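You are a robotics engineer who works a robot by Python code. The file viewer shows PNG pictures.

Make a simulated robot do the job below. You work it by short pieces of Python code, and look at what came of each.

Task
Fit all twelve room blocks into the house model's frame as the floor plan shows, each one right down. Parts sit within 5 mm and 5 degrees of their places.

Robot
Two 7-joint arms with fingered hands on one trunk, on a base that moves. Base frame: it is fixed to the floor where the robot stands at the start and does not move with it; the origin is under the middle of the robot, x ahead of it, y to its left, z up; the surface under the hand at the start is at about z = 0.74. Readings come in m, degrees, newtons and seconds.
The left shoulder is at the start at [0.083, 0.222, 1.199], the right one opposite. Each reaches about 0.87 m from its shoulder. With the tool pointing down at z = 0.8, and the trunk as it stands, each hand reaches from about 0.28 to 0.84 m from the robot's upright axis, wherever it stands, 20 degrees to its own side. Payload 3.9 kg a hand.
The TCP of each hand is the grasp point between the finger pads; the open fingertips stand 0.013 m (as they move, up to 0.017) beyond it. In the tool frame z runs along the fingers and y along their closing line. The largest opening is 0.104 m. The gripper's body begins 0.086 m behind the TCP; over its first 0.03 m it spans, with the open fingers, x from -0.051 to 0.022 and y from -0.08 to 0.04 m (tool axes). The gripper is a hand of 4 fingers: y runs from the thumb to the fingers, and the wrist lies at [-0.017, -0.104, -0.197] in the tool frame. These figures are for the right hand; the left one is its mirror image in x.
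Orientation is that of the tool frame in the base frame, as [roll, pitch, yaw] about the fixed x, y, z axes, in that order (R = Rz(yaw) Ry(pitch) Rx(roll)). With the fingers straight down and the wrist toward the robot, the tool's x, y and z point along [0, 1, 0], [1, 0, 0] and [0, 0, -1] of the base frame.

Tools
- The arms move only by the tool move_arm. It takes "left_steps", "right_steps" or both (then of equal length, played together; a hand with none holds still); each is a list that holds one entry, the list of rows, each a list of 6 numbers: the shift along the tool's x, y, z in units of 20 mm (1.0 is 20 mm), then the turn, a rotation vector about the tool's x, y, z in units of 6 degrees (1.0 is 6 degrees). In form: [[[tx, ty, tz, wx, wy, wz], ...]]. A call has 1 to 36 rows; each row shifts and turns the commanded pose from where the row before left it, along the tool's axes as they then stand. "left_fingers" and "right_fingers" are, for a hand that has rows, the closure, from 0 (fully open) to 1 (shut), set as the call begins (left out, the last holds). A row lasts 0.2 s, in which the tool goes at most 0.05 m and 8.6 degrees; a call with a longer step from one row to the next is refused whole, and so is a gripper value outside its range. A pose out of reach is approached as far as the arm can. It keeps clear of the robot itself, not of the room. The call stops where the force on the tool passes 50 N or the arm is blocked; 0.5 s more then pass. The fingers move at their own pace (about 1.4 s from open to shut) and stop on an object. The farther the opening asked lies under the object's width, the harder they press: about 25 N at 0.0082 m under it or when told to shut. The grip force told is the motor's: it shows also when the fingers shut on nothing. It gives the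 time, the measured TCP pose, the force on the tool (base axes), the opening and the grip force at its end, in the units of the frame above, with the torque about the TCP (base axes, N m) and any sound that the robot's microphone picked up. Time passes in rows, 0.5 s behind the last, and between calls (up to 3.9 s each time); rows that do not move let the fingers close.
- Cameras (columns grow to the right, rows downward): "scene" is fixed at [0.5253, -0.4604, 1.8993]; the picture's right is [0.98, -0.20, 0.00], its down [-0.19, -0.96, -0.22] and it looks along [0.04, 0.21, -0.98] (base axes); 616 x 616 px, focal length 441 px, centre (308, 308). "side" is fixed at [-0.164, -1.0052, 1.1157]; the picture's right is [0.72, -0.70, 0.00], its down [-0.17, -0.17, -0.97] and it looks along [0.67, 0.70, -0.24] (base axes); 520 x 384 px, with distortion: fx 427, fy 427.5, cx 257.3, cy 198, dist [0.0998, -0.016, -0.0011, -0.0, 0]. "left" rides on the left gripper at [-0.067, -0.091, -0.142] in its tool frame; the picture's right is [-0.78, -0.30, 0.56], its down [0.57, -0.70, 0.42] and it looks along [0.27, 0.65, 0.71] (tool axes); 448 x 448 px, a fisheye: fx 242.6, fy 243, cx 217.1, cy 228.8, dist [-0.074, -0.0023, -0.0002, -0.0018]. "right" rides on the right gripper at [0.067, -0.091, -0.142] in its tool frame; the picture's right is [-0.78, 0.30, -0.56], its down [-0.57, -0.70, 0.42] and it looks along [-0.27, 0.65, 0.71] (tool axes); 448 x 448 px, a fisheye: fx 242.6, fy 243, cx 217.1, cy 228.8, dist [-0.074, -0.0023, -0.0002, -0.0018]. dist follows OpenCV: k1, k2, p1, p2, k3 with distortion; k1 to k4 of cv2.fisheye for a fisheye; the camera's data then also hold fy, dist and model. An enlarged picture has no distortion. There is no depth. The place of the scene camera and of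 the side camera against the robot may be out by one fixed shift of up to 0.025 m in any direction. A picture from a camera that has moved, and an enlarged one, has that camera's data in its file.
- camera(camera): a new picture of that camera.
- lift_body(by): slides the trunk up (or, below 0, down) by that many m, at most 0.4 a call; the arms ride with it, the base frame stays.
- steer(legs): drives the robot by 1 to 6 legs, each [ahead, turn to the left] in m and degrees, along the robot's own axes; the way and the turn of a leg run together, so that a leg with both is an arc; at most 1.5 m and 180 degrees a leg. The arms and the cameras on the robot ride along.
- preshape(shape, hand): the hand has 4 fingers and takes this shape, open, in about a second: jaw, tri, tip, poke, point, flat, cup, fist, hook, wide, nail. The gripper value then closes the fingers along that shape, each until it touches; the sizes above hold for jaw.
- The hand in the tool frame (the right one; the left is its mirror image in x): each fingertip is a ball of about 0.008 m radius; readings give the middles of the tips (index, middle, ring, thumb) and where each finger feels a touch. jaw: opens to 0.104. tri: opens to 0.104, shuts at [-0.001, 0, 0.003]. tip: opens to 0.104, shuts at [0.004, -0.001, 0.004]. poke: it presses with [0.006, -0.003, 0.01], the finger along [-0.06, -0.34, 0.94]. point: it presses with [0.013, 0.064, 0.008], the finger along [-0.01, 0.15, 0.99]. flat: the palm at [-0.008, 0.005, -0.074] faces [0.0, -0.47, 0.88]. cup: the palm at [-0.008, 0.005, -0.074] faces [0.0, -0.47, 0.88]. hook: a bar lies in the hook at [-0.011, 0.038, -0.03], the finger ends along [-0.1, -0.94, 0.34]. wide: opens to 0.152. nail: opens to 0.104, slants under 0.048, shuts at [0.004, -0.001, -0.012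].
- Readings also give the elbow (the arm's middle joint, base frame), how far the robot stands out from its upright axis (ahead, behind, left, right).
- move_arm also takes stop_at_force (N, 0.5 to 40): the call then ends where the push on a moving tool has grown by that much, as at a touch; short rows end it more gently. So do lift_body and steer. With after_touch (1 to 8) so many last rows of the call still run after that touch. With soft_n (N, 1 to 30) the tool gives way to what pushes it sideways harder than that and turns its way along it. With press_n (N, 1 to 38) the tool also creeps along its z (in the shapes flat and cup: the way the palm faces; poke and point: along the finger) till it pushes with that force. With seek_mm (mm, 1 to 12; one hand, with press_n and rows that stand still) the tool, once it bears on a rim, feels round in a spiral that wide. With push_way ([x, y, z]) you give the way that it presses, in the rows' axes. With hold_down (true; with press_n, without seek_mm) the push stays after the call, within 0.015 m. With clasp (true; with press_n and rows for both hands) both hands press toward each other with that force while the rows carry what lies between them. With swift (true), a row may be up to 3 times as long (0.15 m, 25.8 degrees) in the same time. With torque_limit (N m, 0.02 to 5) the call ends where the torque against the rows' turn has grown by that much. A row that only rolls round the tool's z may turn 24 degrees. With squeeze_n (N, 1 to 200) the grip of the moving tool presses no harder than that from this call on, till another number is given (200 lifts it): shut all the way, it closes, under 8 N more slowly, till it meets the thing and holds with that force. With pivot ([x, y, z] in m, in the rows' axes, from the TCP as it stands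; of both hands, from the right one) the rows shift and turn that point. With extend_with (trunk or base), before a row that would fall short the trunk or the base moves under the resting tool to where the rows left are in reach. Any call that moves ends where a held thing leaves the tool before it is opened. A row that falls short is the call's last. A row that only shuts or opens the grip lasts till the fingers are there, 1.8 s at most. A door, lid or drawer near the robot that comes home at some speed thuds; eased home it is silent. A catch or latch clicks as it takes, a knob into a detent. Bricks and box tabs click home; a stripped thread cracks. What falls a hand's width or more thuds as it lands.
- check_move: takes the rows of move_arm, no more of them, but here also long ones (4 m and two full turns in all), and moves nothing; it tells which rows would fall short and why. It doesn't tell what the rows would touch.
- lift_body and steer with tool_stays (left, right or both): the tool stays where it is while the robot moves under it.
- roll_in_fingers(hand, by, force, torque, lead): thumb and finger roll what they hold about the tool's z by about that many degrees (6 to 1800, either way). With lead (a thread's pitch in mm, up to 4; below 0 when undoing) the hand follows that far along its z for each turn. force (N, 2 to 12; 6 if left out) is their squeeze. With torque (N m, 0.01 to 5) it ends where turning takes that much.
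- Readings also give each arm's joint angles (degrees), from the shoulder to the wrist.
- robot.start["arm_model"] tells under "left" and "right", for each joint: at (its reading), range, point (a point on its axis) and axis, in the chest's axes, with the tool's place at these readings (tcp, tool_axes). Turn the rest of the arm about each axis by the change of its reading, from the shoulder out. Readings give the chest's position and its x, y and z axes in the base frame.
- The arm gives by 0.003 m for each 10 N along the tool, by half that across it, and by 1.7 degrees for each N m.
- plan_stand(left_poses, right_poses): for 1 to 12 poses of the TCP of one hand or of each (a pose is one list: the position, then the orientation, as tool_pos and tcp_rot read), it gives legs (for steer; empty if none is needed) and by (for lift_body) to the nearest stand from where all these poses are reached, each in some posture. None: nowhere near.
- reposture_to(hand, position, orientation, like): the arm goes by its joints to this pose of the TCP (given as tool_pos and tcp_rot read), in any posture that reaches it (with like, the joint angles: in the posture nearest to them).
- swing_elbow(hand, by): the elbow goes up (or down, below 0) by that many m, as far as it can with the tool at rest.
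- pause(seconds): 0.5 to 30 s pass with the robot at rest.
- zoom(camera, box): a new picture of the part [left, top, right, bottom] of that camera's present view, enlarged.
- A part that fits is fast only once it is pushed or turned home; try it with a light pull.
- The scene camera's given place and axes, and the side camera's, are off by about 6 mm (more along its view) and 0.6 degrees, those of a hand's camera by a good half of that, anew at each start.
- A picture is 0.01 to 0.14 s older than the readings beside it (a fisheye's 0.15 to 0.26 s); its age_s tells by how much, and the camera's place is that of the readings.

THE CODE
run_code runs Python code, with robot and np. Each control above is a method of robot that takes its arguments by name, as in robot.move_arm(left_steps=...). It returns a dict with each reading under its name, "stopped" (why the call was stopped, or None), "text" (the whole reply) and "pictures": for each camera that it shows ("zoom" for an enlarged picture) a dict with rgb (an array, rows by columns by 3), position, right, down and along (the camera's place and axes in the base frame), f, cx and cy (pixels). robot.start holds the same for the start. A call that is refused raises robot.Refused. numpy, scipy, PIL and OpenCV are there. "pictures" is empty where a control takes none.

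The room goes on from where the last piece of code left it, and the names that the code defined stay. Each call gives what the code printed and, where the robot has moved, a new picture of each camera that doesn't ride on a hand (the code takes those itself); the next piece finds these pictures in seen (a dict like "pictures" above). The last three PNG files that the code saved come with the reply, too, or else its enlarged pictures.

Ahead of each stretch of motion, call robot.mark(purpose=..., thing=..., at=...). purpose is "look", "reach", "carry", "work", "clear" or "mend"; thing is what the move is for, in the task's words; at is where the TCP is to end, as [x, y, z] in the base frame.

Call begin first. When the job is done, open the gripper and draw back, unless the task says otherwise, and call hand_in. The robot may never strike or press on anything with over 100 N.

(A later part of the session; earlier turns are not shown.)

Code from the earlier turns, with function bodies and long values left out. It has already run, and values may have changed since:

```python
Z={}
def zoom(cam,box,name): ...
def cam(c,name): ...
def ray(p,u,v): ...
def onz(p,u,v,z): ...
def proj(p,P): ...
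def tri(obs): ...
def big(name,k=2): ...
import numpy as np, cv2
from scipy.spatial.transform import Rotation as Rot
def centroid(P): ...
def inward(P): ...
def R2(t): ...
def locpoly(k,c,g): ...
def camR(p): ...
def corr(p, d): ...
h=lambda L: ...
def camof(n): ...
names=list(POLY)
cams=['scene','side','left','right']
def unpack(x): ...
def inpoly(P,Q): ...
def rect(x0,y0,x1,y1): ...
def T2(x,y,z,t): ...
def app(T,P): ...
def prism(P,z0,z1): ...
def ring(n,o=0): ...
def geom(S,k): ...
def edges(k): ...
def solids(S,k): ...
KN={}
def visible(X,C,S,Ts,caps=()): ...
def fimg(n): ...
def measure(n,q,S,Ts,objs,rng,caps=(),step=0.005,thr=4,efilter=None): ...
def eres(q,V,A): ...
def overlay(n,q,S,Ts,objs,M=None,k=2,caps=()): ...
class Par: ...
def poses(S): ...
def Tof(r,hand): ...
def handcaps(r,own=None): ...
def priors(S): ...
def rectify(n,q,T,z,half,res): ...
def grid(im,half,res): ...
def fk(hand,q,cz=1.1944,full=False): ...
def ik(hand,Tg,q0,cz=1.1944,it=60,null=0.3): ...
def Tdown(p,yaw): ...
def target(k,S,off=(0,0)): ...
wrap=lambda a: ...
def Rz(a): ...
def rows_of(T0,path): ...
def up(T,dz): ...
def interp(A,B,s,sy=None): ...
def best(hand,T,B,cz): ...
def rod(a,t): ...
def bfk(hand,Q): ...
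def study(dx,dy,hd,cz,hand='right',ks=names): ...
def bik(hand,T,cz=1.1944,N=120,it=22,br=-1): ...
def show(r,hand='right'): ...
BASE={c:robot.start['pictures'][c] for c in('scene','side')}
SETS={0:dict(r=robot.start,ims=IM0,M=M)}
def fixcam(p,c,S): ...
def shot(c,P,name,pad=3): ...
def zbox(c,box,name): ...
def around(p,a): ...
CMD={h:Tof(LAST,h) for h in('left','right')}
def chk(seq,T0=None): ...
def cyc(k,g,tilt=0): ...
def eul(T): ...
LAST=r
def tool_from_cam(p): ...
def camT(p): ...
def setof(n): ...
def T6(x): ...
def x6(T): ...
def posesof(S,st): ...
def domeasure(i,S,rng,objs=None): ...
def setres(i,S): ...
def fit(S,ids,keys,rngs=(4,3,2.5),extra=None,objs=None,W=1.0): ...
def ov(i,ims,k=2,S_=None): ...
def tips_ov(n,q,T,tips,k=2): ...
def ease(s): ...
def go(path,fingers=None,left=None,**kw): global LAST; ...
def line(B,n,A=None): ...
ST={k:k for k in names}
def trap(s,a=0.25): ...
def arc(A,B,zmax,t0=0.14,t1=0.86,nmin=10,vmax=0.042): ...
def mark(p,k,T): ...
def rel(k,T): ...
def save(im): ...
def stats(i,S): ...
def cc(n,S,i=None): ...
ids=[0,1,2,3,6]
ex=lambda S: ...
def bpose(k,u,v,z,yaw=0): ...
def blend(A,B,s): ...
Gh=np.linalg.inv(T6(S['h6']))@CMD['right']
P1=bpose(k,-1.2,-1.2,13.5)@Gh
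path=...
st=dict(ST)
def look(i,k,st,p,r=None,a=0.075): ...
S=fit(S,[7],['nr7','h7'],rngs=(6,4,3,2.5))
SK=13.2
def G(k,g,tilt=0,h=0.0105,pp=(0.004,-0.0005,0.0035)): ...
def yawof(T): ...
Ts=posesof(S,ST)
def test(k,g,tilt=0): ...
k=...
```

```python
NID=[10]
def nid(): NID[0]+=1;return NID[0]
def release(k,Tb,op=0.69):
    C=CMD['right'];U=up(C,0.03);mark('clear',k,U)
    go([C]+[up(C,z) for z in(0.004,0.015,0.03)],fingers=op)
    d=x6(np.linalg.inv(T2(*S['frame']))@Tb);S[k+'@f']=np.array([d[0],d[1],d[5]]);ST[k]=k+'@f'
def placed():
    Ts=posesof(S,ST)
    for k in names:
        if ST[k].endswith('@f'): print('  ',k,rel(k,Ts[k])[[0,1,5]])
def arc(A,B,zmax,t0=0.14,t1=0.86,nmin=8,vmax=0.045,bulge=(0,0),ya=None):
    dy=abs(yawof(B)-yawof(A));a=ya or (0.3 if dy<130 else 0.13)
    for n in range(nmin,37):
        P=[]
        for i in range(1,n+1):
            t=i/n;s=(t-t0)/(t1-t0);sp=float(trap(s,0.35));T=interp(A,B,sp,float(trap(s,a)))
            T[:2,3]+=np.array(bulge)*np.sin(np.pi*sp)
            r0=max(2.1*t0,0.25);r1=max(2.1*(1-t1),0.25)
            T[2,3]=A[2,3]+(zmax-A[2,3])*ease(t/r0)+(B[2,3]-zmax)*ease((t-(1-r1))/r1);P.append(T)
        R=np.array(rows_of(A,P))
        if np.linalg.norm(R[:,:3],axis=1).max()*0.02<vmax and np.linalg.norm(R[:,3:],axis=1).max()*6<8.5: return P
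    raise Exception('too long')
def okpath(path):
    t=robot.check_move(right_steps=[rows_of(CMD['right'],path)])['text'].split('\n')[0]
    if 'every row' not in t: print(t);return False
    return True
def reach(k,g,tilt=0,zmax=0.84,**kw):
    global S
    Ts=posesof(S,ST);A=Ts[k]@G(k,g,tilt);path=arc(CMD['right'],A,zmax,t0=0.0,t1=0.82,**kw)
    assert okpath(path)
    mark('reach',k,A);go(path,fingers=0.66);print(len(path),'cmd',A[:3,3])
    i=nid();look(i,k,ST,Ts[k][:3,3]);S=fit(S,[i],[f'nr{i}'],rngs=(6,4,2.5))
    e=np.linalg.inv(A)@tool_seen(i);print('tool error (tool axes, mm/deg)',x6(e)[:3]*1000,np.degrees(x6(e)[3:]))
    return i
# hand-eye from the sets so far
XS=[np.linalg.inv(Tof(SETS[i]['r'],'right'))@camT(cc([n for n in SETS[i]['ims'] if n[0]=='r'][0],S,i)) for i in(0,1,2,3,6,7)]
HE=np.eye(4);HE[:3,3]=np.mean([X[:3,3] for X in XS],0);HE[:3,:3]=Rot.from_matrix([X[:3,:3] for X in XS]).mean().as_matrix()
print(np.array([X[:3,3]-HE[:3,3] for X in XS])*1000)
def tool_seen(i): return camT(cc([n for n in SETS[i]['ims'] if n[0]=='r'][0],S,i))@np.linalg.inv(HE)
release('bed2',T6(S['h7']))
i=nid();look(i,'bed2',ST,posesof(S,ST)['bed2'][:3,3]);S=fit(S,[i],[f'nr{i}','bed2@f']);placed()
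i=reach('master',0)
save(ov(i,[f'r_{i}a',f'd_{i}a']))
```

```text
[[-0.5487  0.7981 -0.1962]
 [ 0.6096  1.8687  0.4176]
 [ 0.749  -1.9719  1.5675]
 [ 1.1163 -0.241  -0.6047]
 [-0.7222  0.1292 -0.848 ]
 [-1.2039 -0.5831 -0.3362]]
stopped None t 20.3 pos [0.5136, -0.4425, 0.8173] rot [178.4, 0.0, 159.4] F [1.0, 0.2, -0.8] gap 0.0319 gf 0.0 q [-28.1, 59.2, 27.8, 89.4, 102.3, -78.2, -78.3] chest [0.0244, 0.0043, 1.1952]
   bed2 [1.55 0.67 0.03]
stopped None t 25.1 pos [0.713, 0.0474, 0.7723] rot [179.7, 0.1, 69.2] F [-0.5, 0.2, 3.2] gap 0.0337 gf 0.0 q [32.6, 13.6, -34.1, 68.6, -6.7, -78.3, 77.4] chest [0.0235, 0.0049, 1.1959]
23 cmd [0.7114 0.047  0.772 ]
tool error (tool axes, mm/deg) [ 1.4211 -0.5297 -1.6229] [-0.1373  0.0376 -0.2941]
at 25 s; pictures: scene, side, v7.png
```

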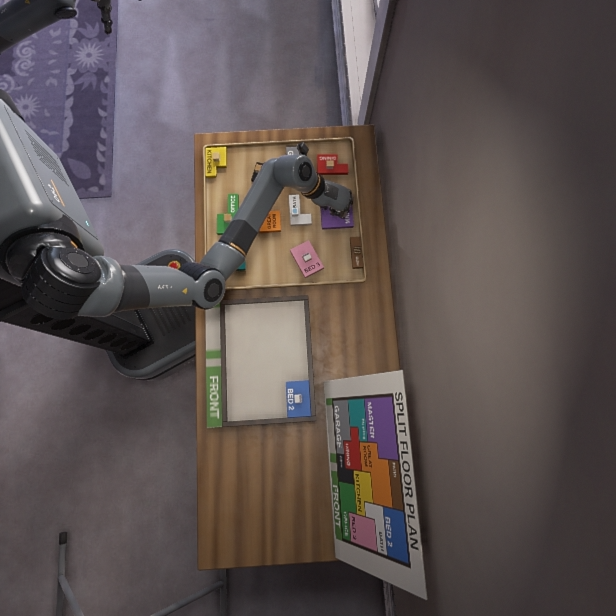

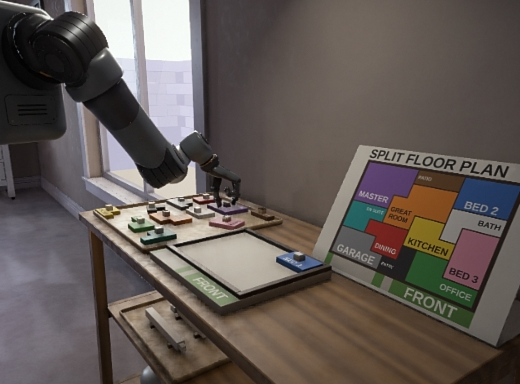

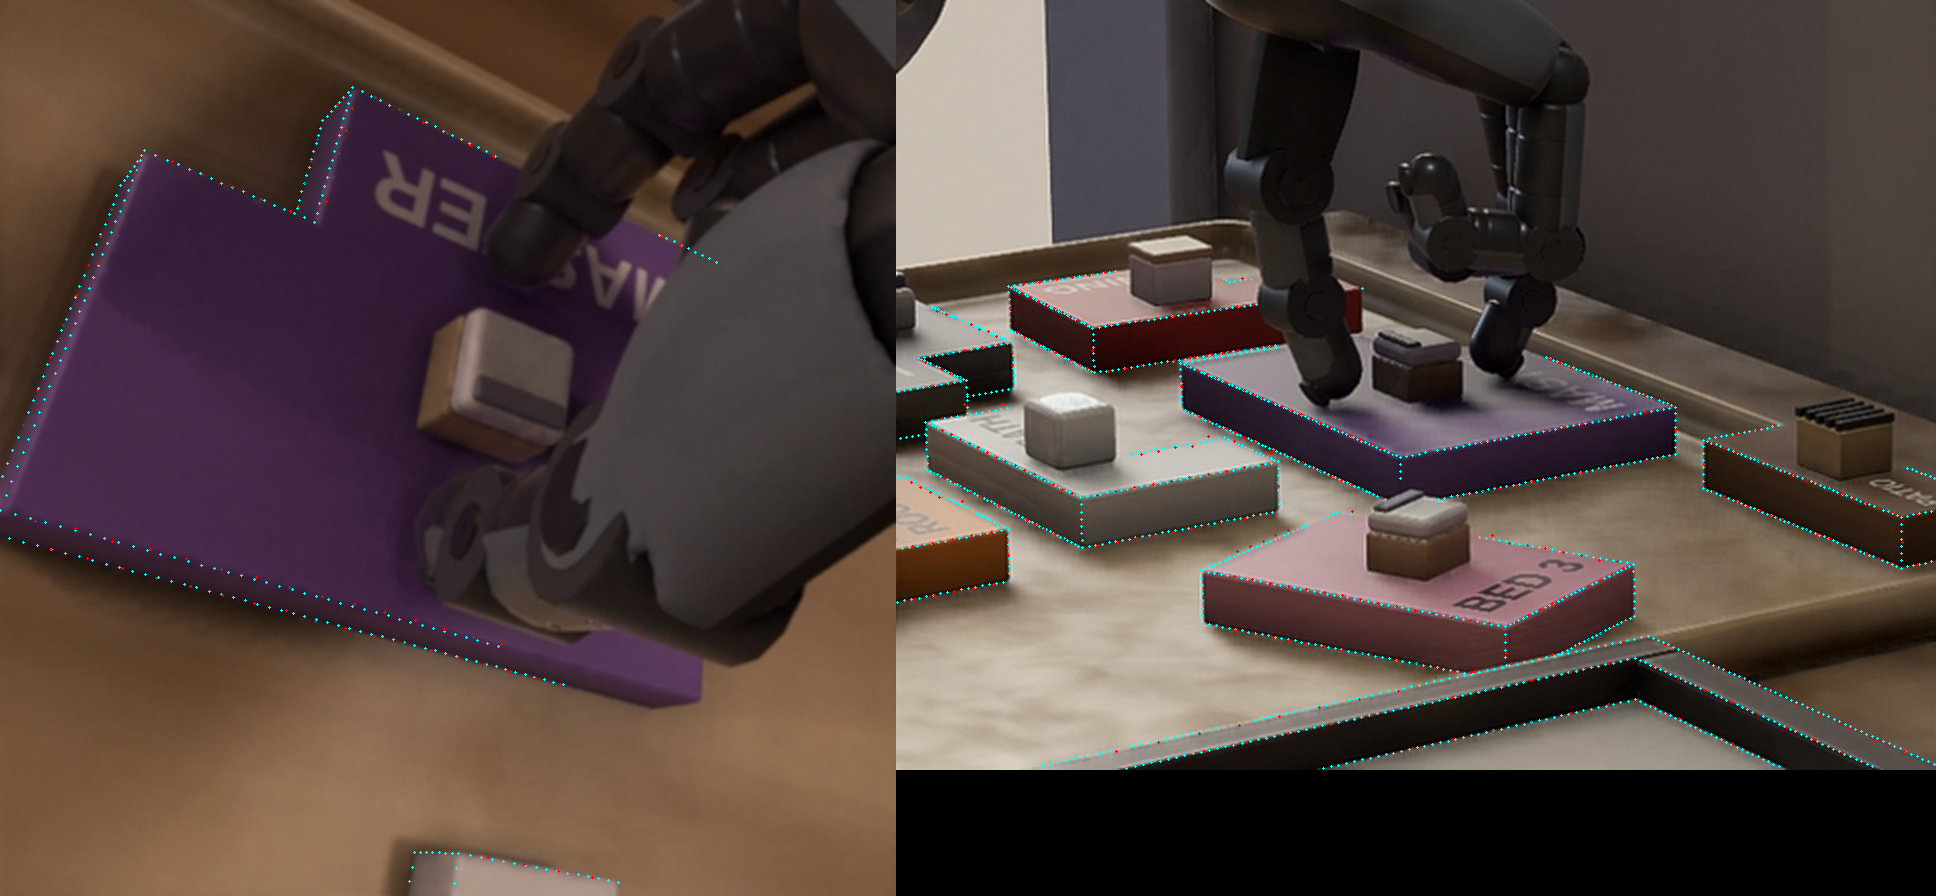

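```python
print({a:b for a,b in LAST.items() if a.startswith('right')})
n=shot('side',around(CMD['right'][:3,3],0.01),'x');a=Z[n]['rgb']
save(np.clip(cv2.resize(a[100:280,140:380],None,fx=5,fy=5,interpolation=cv2.INTER_CUBIC).astype(float)**0.7*7.5,0,255).astype(np.uint8))
T=tool_seen(i);print(app(np.linalg.inv(posesof(S,ST)['master'])@T,np.array(LAST['right_fingertips'])[[0,3]])-np.r_[KN['master'],0])
```

```text
{'right_tool_pos': [0.713, 0.0474, 0.7723], 'right_tcp_rot': [179.7, 0.1, 69.2], 'right_contact_force': [-0.5, 0.2, 3.2], 'right_torque': [0.05, 0.06, 0.01], 'right_finger_gap': 0.0337, 'right_gripper_force': 0.0, 'right_shape': 'tip', 'right_fingertips': [[0.0099, 0.0247, 0.0035], [-0.011, -0.0031, -0.0461], [-0.0291, -0.0077, -0.054], [0.0, -0.0268, 0.003]], 'right_touch': [[0.0131, 0.0263, 0.0129], None, None, [0.0026, -0.0309, 0.0128]], 'right_joint angles': [32.6, 13.6, -34.1, 68.6, -6.7, -78.3, 77.4], 'right_elbow': [0.3497, -0.1569, 0.968], "right joints allow a turn about the tool's z of": [50.0, -120.0]}
[[ 0.0016 -0.0257  0.0122]
 [ 0.0035  0.0267  0.0126]]
at 25 s; pictures: v8.png
```

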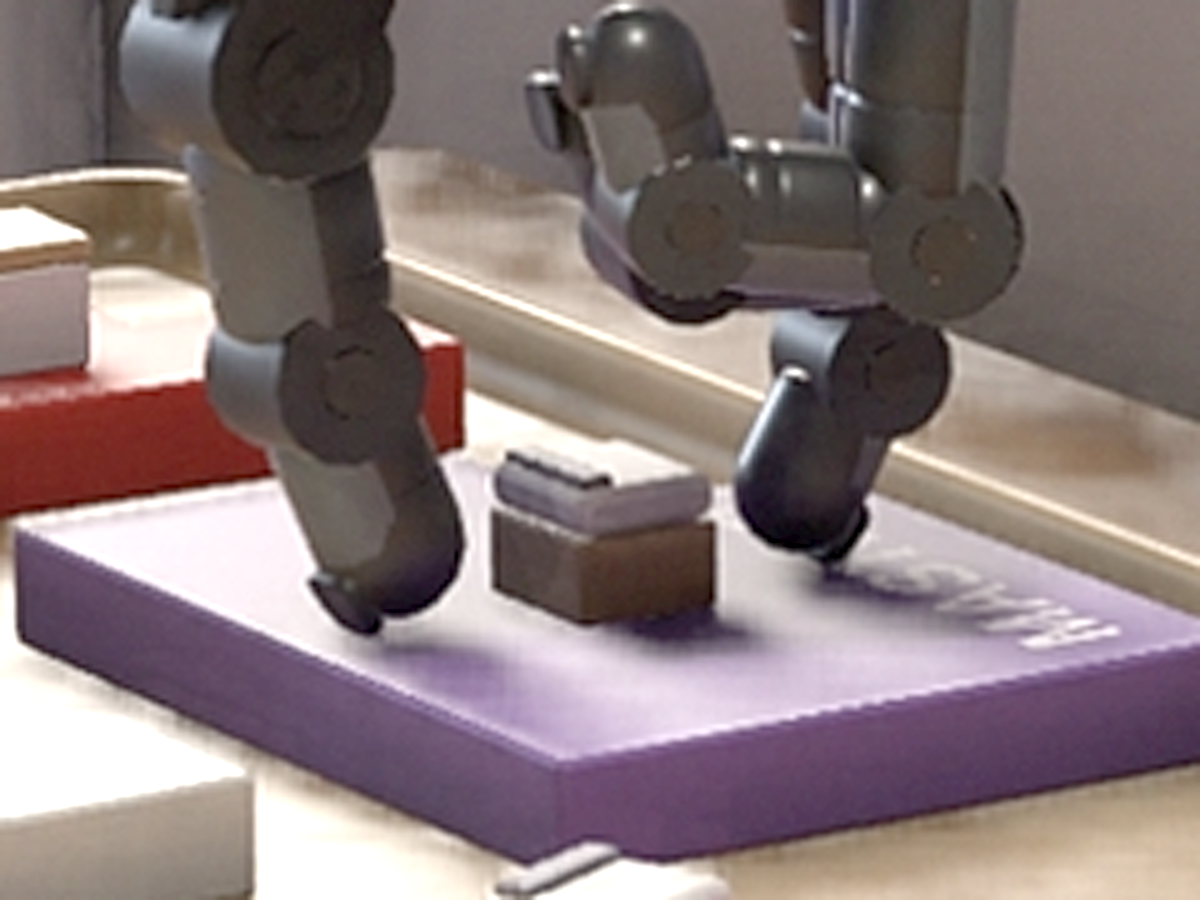

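```python
G.__defaults__=(0,0.0125,(0.004,-0.0005,0.0035))
def grip(k,dT=None,sq=7):
    global S,Gh
    Ts=posesof(S,ST);C=CMD['right'] if dT is None else dT
    go([C] if dT is None else [C,C,C,C],fingers=1.0,squeeze_n=sq);print(LAST.get('right_touch'),LAST.get('right_mean force'))
    i=nid();st=dict(ST);st[k]=f'h{i}';S[f'h{i}']=x6(Ts[k]);look(i,k,st,Ts[k][:3,3])
    S=fit(S,[i],[f'nr{i}',f'h{i}'],rngs=(7,4,3,2.5))
    d=x6(np.linalg.inv(Ts[k])@T6(S[f'h{i}']));print('moved by grip',d[:3]*1000,np.degrees(d[3:]))
    Gh=np.linalg.inv(T6(S[f'h{i}']))@CMD['right'];return i
i=grip('master',up(CMD['right'],0.0018))
k='master';B=bpose(k,1,-1,18)@Gh;path=arc(CMD['right'],B,0.85,t0=0.12,t1=0.9);print(len(path),okpath(path))
```

```text
stopped None t 26.5 pos [0.7128, 0.0469, 0.7722] rot [179.7, 0.1, 69.2] F [0.1, -0.7, 0.0] gap 0.0125 gf 7.3 q [32.4, 13.8, -34.1, 68.9, -6.7, -78.5, 77.2] chest [0.0238, 0.0049, 1.1958]
[[0.0062, 0.007, 0.0035], None, None, [0.0011, -0.0104, 0.0026]] [0.09, -0.05, -0.14]
moved by grip [-0.1324 -0.4044 -0.6557] [-0.119   0.8578  1.4569]
31 True
at 27 s; pictures: scene, side, 163_zoom.png, 164_zoom.png, 165_zoom.png
```

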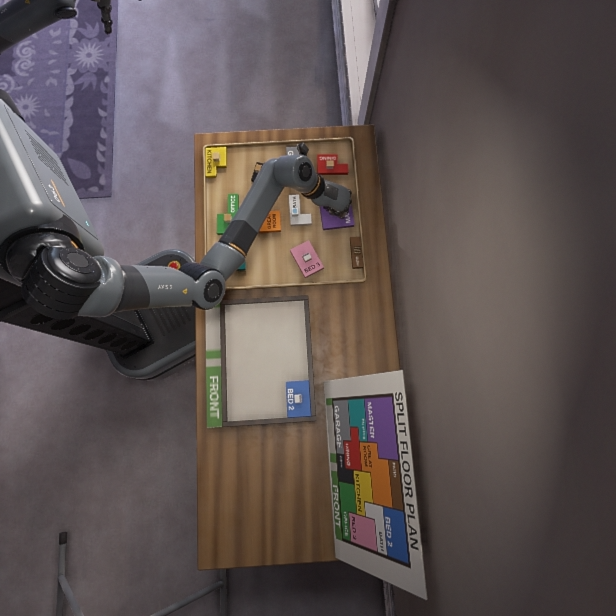

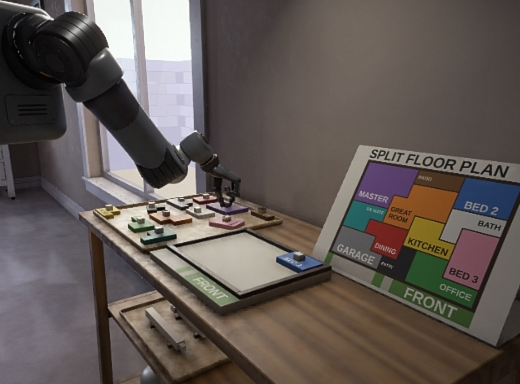

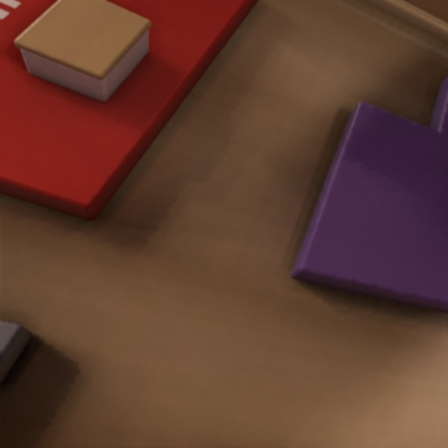

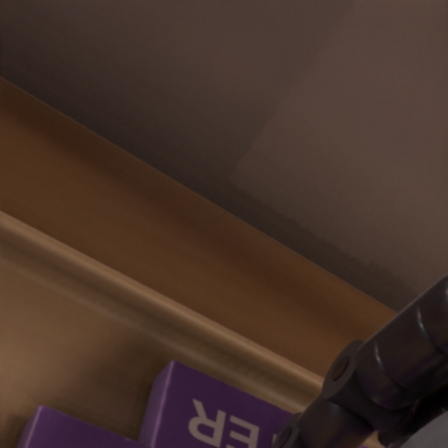

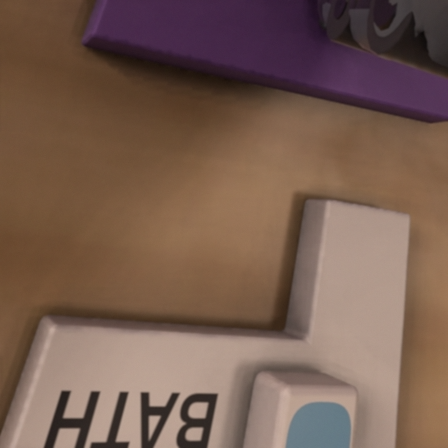

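```python
def planar(T,z): return T2(T[0,3],T[1,3],z,np.arctan2(T[1,0],T[0,0]))
Gh=np.linalg.inv(planar(T6(S[f'h{i}']),S['zt'][0]))@CMD['right']
def grip(k,dT=None,sq=7):
    global S,Gh
    Ts=posesof(S,ST);C=CMD['right'] if dT is None else dT
    go([C] if dT is None else [C,C,C,C],fingers=1.0,squeeze_n=sq);print(LAST.get('right_touch'),LAST.get('right_mean force'))
    i=nid();st=dict(ST);st[k]=f'h{i}';S[f'h{i}']=S[k].copy();look(i,k,st,Ts[k][:3,3])
    S=fit(S,[i],[f'nr{i}',f'h{i}'],rngs=(7,4,2.5));T=posesof(S,st)[k]
    d=x6(np.linalg.inv(Ts[k])@T);print('moved by grip',d[:2]*1000,np.degrees(d[5]))
    Gh=np.linalg.inv(T)@CMD['right'];return i
def held(k,show_=True,rngs=(9,6,4,3,2.5),upd=True):
    global S,Gh
    i=nid();st=dict(ST);st[k]=f'h{i}';S[f'h{i}']=x6(CMD['right']@np.linalg.inv(Gh));e=rel(k,T6(S[f'h{i}']))
    look(i,k,st,S[f'h{i}'][:3])
    near=['frame',k]+[n for n in names if ST[n].endswith('@f')]
    S=fit(S,[i],[f'nr{i}',f'h{i}'],rngs=rngs,objs=near)
    print('expected',e,'\nmeasured',rel(k,T6(S[f'h{i}'])),'cam',(S[f'nr{i}']*1000).round(1))
    s=SETS[i];Ts=posesof(S,st)
    print({n:(len(s['M'][n][k]),round(float(np.median(abs(eres(cc(n,S,i),app(Ts[k],geom(S,k)),s['M'][n][k])))),2)) for n in s['ims'] if k in s['M'][n]})
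    if upd: Gh=np.linalg.inv(T6(S[f'h{i}']))@CMD['right']
    if show_: save(ov(i,[f'r_{i}a',f'd_{i}a']))
    return i
def carry(k,off,z=18,zmax=0.85,**kw):
    B=bpose(k,off[0],off[1],z)@Gh;kw={**dict(t0=0.13,t1=0.88),**kw};path=arc(CMD['right'],B,zmax,**kw);assert okpath(path)
    mark('carry',k,target(k,S)@Gh);go(path);print(len(path))
    return held(k)
i=carry('master',(1,-1),t0=0.12,t1=0.9)
```

```text
stopped None t 33.1 pos [0.5319, -0.2376, 0.8062] rot [179.9, 0.1, -112.4] F [0.1, -0.1, -0.8] gap 0.0118 gf 7.2 q [15.9, 66.6, -25.4, 95.4, 99.5, -102.1, -118.2] chest [0.0242, 0.0049, 1.1961]
31
expected [ 1. -1. 18.  0.  0.  0.] 
measured [ 1.05  1.53 18.03 -0.13 -1.97  0.76] cam [ 0.1 -0.3  0.4  2.2  0.3  0.2]
{'s_14a': (5, 0.66), 'd_14a': (99, 0.21), 'r_14a': (81, 0.32), 'r_14c': (43, 0.19), 'r_14d': (22, 0.77), 'r_14e': (48, 0.21)}
at 33 s; pictures: scene, side, v9.png
```

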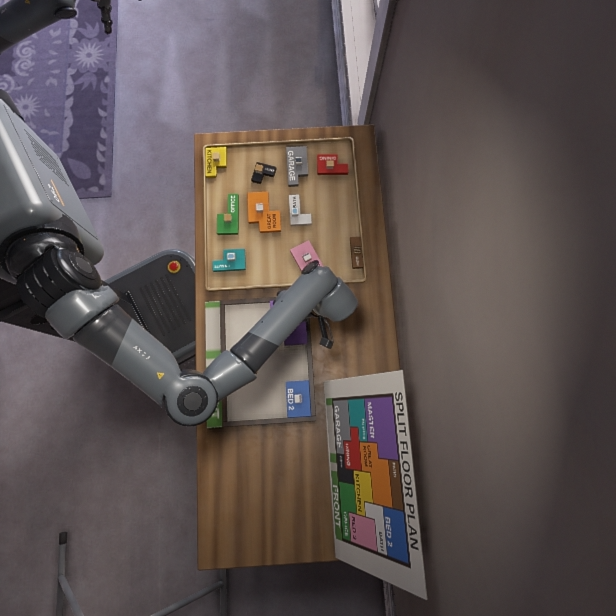

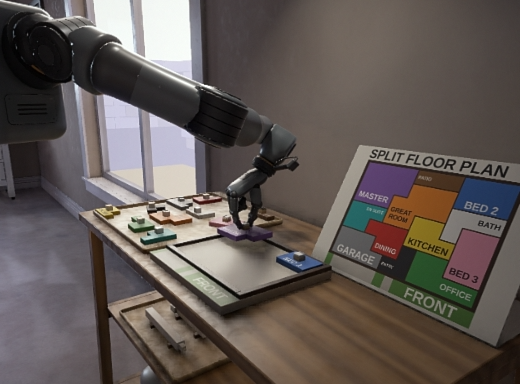

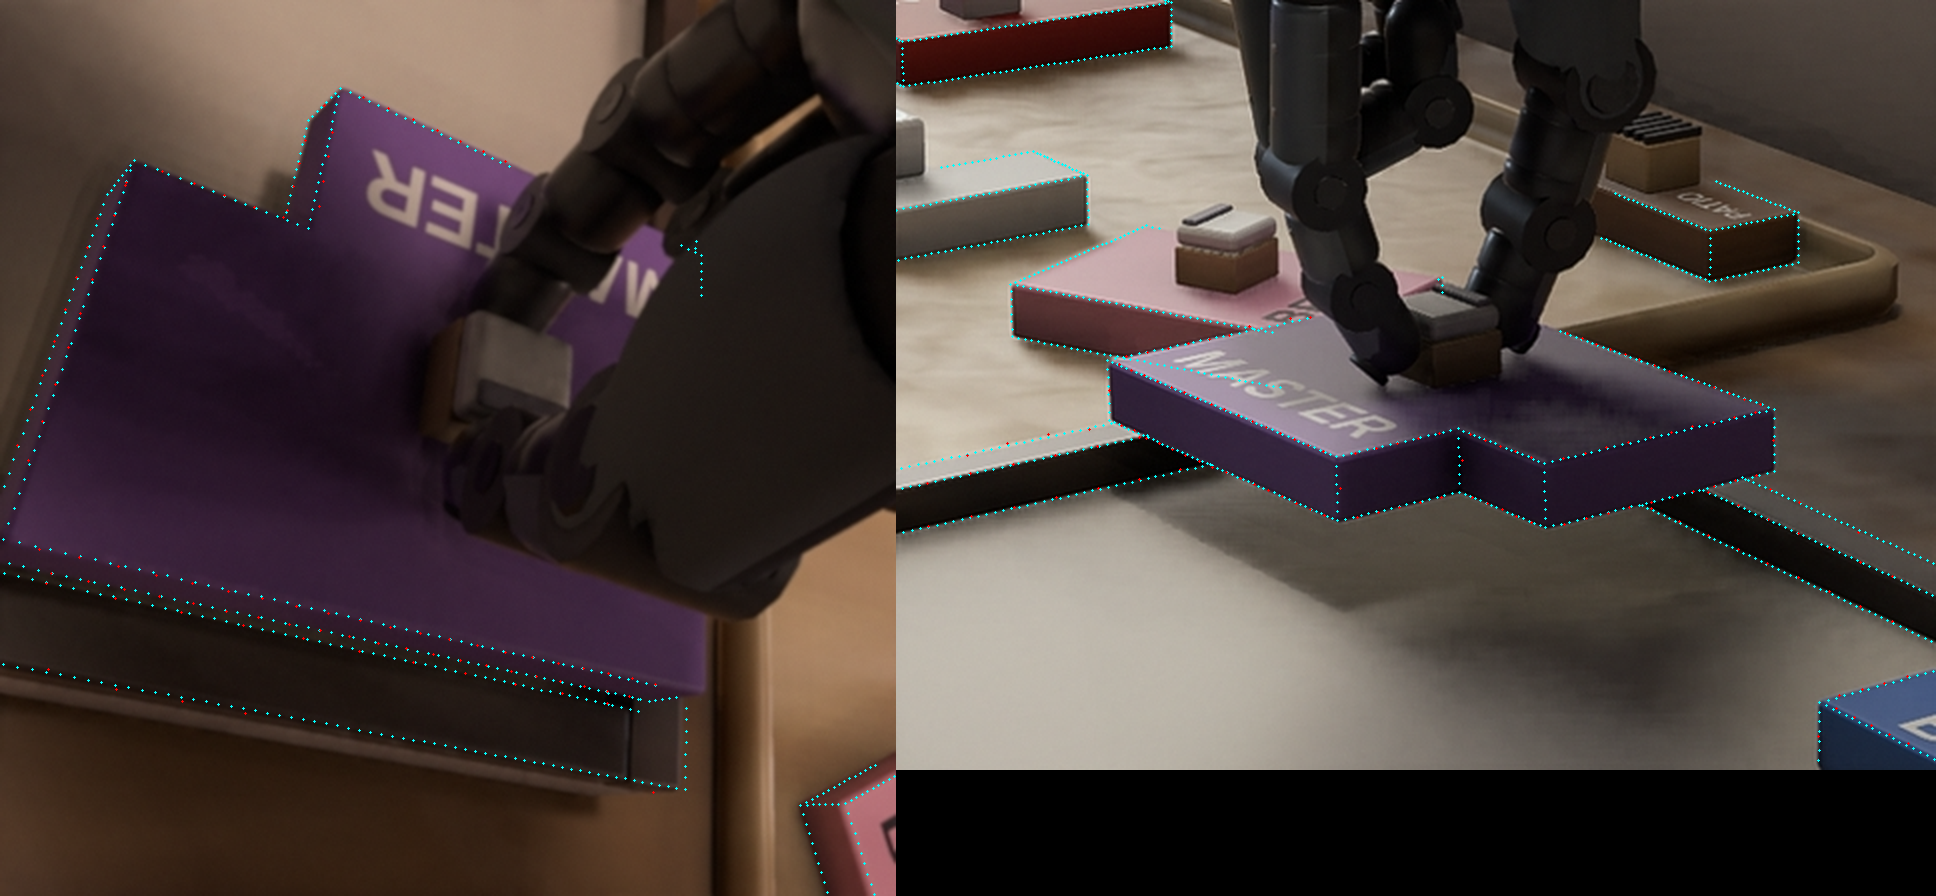

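```python
def insert(k,a,b,z1=16.0,zend=-0.7,yaw=0,zs=4.0):
    # align at z1, go down at offset a, slide to offset b on the last millimetres
    a=np.array(a,float);b=np.array(b,float)
    P1=bpose(k,*a,z1,yaw)@Gh
    L=[(0,z1-1.5),(0,z1-4.5),(0,7.5),(0.0,zs),(0.5,2),(1,0.8),(1,0),(1,zend)] if np.linalg.norm(a-b)>0.5 else [(0,z1-1.5),(0,z1-4.5),(0,7.5),(0,3.5),(0.5,1),(1,zend)]
    path=[blend(CMD['right'],P1,0.6),P1]+[bpose(k,*(a+(b-a)*s),z,yaw)@Gh for s,z in L]
    r=go(path,stop_at_force=4)
    return held(k,rngs=(6,4,3,2.5))
i=insert('master',(1.2,-1.2),(-1.2,1.2),z1=14.5)
```

```text
stopped None t 35.4 pos [0.5315, -0.2351, 0.7882] rot [179.5, 1.8, -113.0] F [-0.9, -2.1, -0.1] gap 0.0118 gf 6.8 q [15.1, 65.0, -25.8, 93.5, 98.6, -100.2, -120.5] chest [0.024, 0.0046, 1.1961]
expected [-1.2  1.2 -0.7  0.   0.   0. ] 
measured [-0.76  0.67 -0.03 -0.46 -0.25 -0.01] cam [ 0.2  1.1  1.3 -2.4  1.  -0.4]
{'s_15a': (5, 0.09), 'd_15a': (91, 0.23), 'r_15a': (53, 0.24), 'r_15c': (33, 0.53), 'r_15d': (19, 1.43), 'r_15e': (22, 0.2)}
at 35 s; pictures: scene, side, v10.png
```

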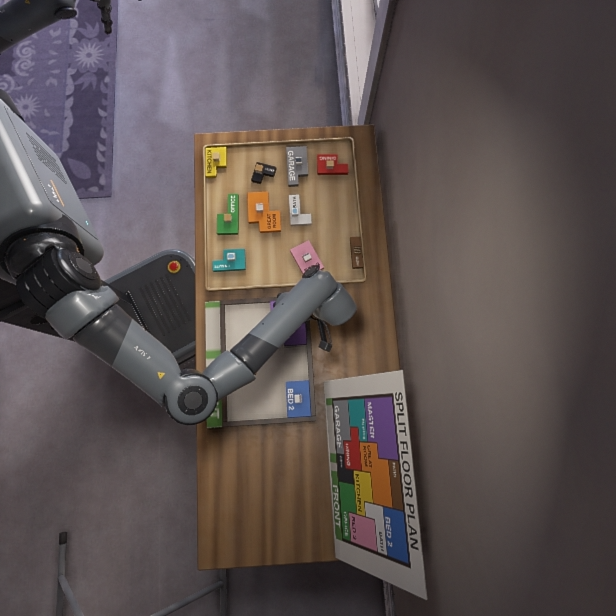

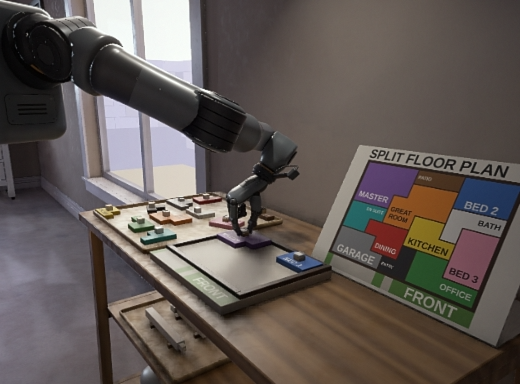

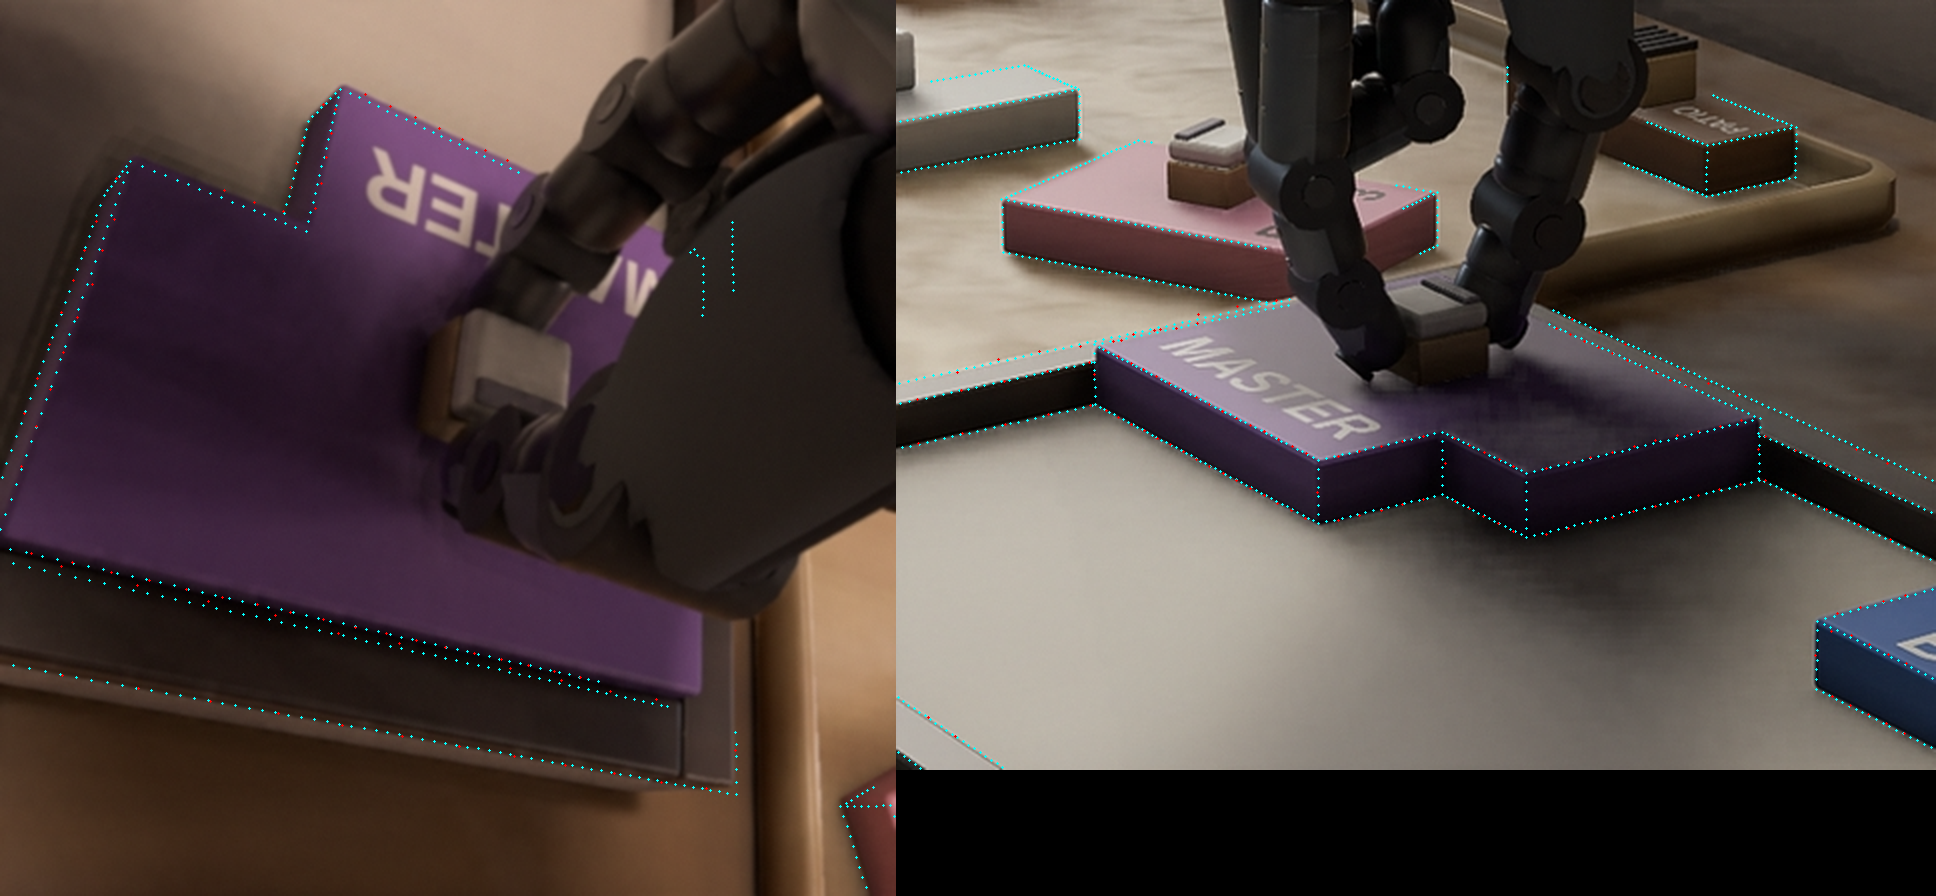

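```python
def survey(ks=None,frame=True,img=True,extra=()):
    global S
    i=nid();F=T2(*S['frame'])
    ims=[zbox('scene',b,f'{i}{c}') for c,b in zip('abcd',[[205,290,308,393],[225,290,328,393],[205,330,308,433],[225,330,328,433]])]
    ims+=[zbox('side',b,f'{i}{c}') for c,b in zip('abcd',[[160,222,247,286],[215,215,302,279],[190,255,277,319],[250,232,337,296]])]
    SETS[i]=dict(r=LAST,ims=ims,st=dict(ST))
    pl=[n for n in names if ST[n].endswith('@f')];f0=S['frame'].copy()
    keys=[n+'@f' for n in (ks or pl)]
    S2=fit(S,[i],keys+['frame'],rngs=(4,2.5,2),objs=pl+['frame'])
    d=(S2['frame']-f0);print('frame change mm/deg',d[:3]*1000,np.degrees(d[3]).round(3))
    S=S2;placed()
    return i
release('master',T6(S[f'h{i}']))
i=survey()
sc=fixcam(BASE['scene'],'scene',S);sd=fixcam(BASE['side'],'side',S)
for a,b in[((402,371),(360,145)),((325,381),(312,256))]: print(tri([(sc,*a),(sd,*b)]))
Ts=posesof(S,ST)
for k,g in[('patio',0),('patio',1)]:
    test(k,g);B=target(k,S)@G(k,g);print(app(B,np.array([[0.067,-0.091,-0.142],[-0.017,-0.104,-0.197]])))
```

```text
stopped None t 37.9 pos [0.531, -0.2349, 0.8193] rot [179.5, 1.9, -113.0] F [0.8, -0.1, -0.2] gap 0.0294 gf 0.1 q [14.7, 67.8, -23.0, 96.9, 101.7, -102.0, -118.1] chest [0.0239, 0.005, 1.1961]
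frame change mm/deg [-0.0234  0.059   0.0226] 0.036
   master [-1.32  1.28 -0.13]
   bed2 [ 0.98  0.89 -0.  ]
(array([ 0.7345, -0.4313,  1.004 ]), [array([-0.1, -0.1]), array([ 0.1, -0. ])])
(array([ 0.5903, -0.4113,  0.7522]), [array([0.5, 0.4]), array([-0.7, -0. ])])
patio 0 0 69 249 [1, 9, 10, 11, 19, 20, 21] every row is in reach
[[ 0.6008 -0.4438  0.9312]
 [ 0.6429 -0.37    0.9862]]
patio 1 0 159 -21 [1, 5, 6, 7, 15, 16, 17] every row is in reach
[[ 0.63   -0.2906  0.9312]
 [ 0.5561 -0.2484  0.9862]]
at 38 s; pictures: scene, side, 191_zoom.png, 192_zoom.png, 193_zoom.png
```

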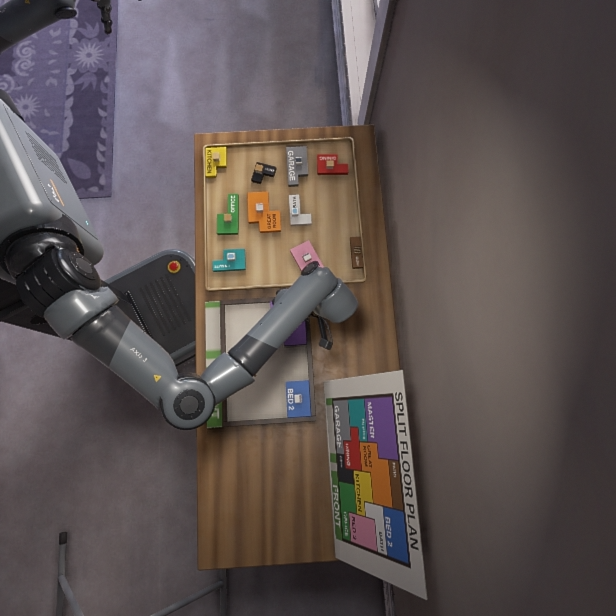

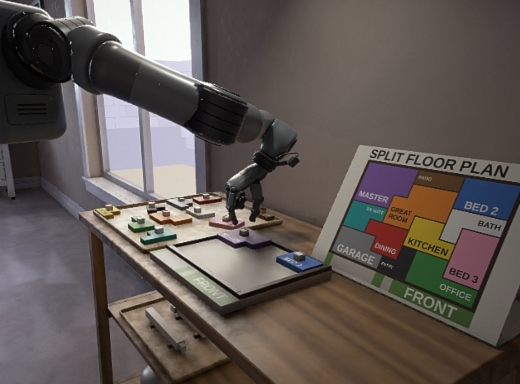

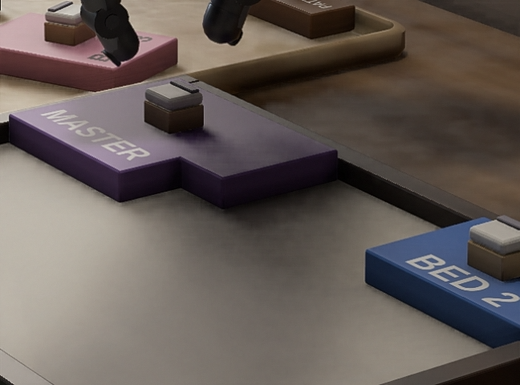

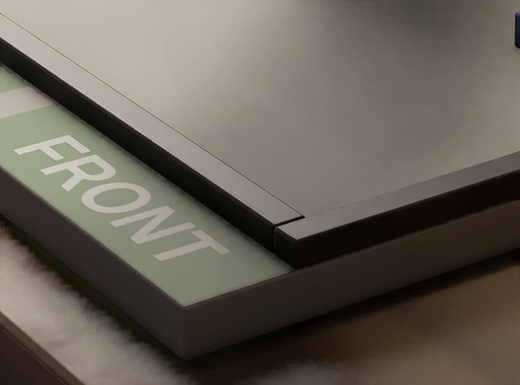

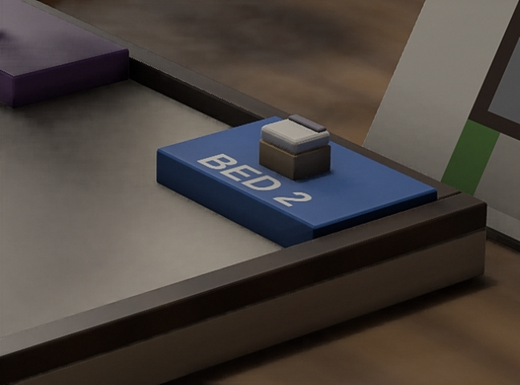

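```python
def test(k,g,tilt=0,bulge=(0,0),wig=5,C=None,h=0.06):
    Ts=posesof(S,ST);A=Ts[k]@G(k,g,tilt);B=target(k,S)@G(k,g,tilt);C=CMD['right']
    def tw(T,a): T=T.copy();T[:3,:3]=Rz(a)@T[:3,:3];return T
    seq=[up(A,0.07),A,up(A,0.075),up(B,h),B,tw(B,wig),tw(B,-wig)];path=[];cur=C;ix=[]
    for j,T in enumerate(seq):
        n=max(1,int(np.ceil(abs(yawof(T)-yawof(cur))/20)),int(np.linalg.norm(T[:3,3]-cur[:3,3])/0.07))
        for i in range(n):
            P=interp(cur,T,(i+1)/n)
            if j==3: P[:2,3]+=np.array(bulge)*np.sin(np.pi*(i+1)/n)
            path.append(P)
        cur=T;ix.append(len(path))
    t=robot.check_move(right_steps=[rows_of(C,path)])['text'].split('\n')[0]
    print(k,g,tilt,bulge,round(yawof(A)),round(yawof(B)),ix,t.replace('right hand would fall short','')[:150])
test('patio',1);test('patio',1,-8)
for b in[(0,0),(0.12,0)]:
    for g in(0,1,2): test('office',g,bulge=b)
for k,g in[('garage',3),('entry',3),('entry',0),('bed3',1),('bed3',2),('bath',1),('bath',0),('ensuite',3),('ensuite',0),('dining',3),('kitchen',3),('kitchen',0),('great',1),('great',0)]: test(k,g)
```

```text
patio 1 0 (0, 0) 159 -21 [5, 6, 7, 16, 17, 18, 19] every row is in reach
patio 1 -8 (0, 0) 159 -21 [5, 6, 7, 16, 17, 18, 19] every row is in reach
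office 0 0 (0, 0) 67 249 [9, 10, 11, 21, 22, 23, 24] : row 14, 15, 16, 17, 18, 19, 20, 21, 22, 23, 24 (row 14: the arm would meet the robot's body; short by 0.034 m and 13.0 degrees; another posture of t
office 1 0 (0, 0) 157 -21 [5, 6, 7, 16, 17, 18, 19] : row 9, 10, 11, 12, 13, 14, 15, 16, 17, 18, 19 (row 9: the arm would meet the robot's body; short by 0.006 m and 2.0 degrees; another posture of the 
office 2 0 (0, 0) 247 69 [4, 5, 6, 15, 16, 17, 18] : row 10, 11, 12, 13, 14, 15, 16, 17, 18 (row 10: joint 4, 6 at its end (1 is at the shoulder); short by 0.019 m and 7.0 degrees; another posture of t
office 0 0 (0.12, 0) 67 249 [9, 10, 11, 21, 22, 23, 24] every row is in reach
office 1 0 (0.12, 0) 157 -21 [5, 6, 7, 16, 17, 18, 19] every row is in reach
office 2 0 (0.12, 0) 247 69 [4, 5, 6, 15, 16, 17, 18] every row is in reach
garage 3 0 (0, 0) 159 159 [6, 7, 8, 15, 16, 17, 18] every row is in reach
entry 3 0 (0, 0) 50 159 [10, 11, 12, 19, 20, 21, 22] : row 16, 17, 18, 19, 20, 21, 22 (row 16: the arm would meet the robot's body; short by 0.009 m and 2.0 degrees; another posture of the arm reaches th
entry 0 0 (0, 0) 140 249 [6, 7, 8, 15, 16, 17, 18] every row is in reach
bed3 1 0 (0, 0) 94 -21 [8, 9, 10, 16, 17, 18, 19] every row is in reach
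bed3 2 0 (0, 0) 184 69 [4, 5, 6, 12, 13, 14, 15] every row is in reach
bath 1 0 (0, 0) 159 -21 [5, 6, 7, 16, 17, 18, 19] every row is in reach
bath 0 0 (0, 0) 69 249 [9, 10, 11, 21, 22, 23, 24] every row is in reach
ensuite 3 0 (0, 0) 69 159 [9, 10, 11, 16, 17, 18, 19] : row 13, 14, 15, 16, 17, 18, 19 (row 13: the arm would meet the robot's body; short by 0.023 m and 12.0 degrees; another posture of the arm reaches t
ensuite 0 0 (0, 0) 159 249 [5, 6, 7, 12, 13, 14, 15] every row is in reach
dining 3 0 (0, 0) 66 159 [10, 11, 12, 19, 20, 21, 22] every row is in reach
kitchen 3 0 (0, 0) 158 159 [7, 8, 9, 18, 19, 20, 21] every row is in reach
kitchen 0 0 (0, 0) 248 249 [7, 8, 9, 18, 19, 20, 21] every row is in reach
great 1 0 (0, 0) 159 -21 [5, 6, 7, 16, 17, 18, 19] every row is in reach
great 0 0 (0, 0) 69 249 [9, 10, 11, 21, 22, 23, 24] every row is in reach
at 38 s; pictures: scene, side
```

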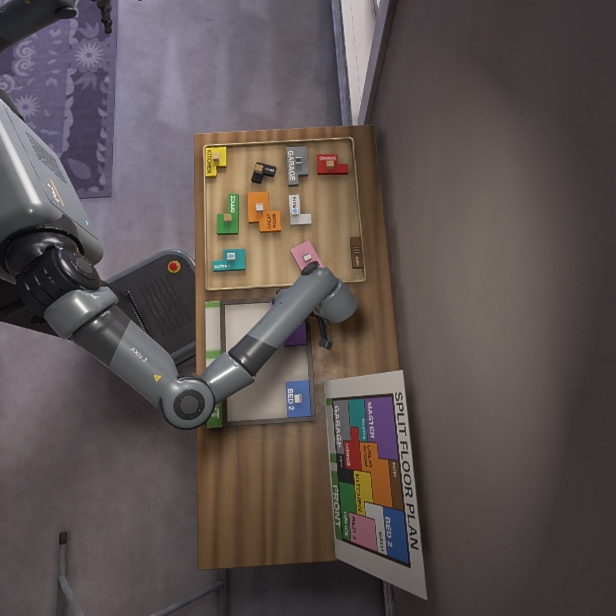

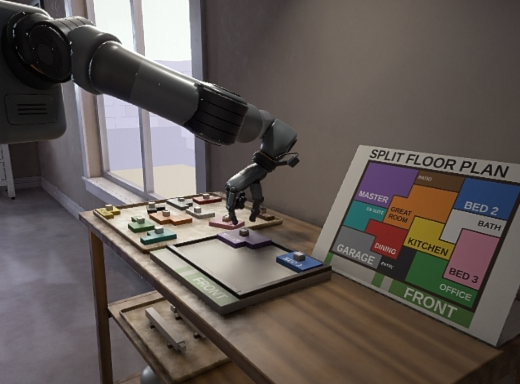

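```python
def G(k,g,tilt=0,h=0.0125,pp=(0.004,-0.0005,0.0035)):
    R=Rot.from_euler('xyz',[180,0,90*g],degrees=True).as_matrix()@Rot.from_euler('y',tilt,degrees=True).as_matrix()@Rz(13.5 if g%2 else 15)
    T=np.eye(4);T[:3,:3]=R;T[:3,3]=np.r_[KN[k],h]-R@np.array(pp);return T
i=reach('patio',1)
print(LAST.get('right_touch'))
save(ov(i,[f'r_{i}a',f'd_{i}a']))
```

```text
stopped None t 42.3 pos [0.7517, -0.0847, 0.7743] rot [-180.0, 0.1, 159.1] F [0.3, -0.1, 0.0] gap 0.032 gf 0.0 q [37.1, 42.7, -29.6, 62.8, 80.4, -58.9, -48.7] chest [0.0253, 0.0049, 1.1934]
19 cmd [ 0.7502 -0.0846  0.774 ]
tool error (tool axes, mm/deg) [0.875  1.3719 0.7552] [ 0.1789  0.0485 -0.3604]
None
at 42 s; pictures: scene, side, v11.png
```

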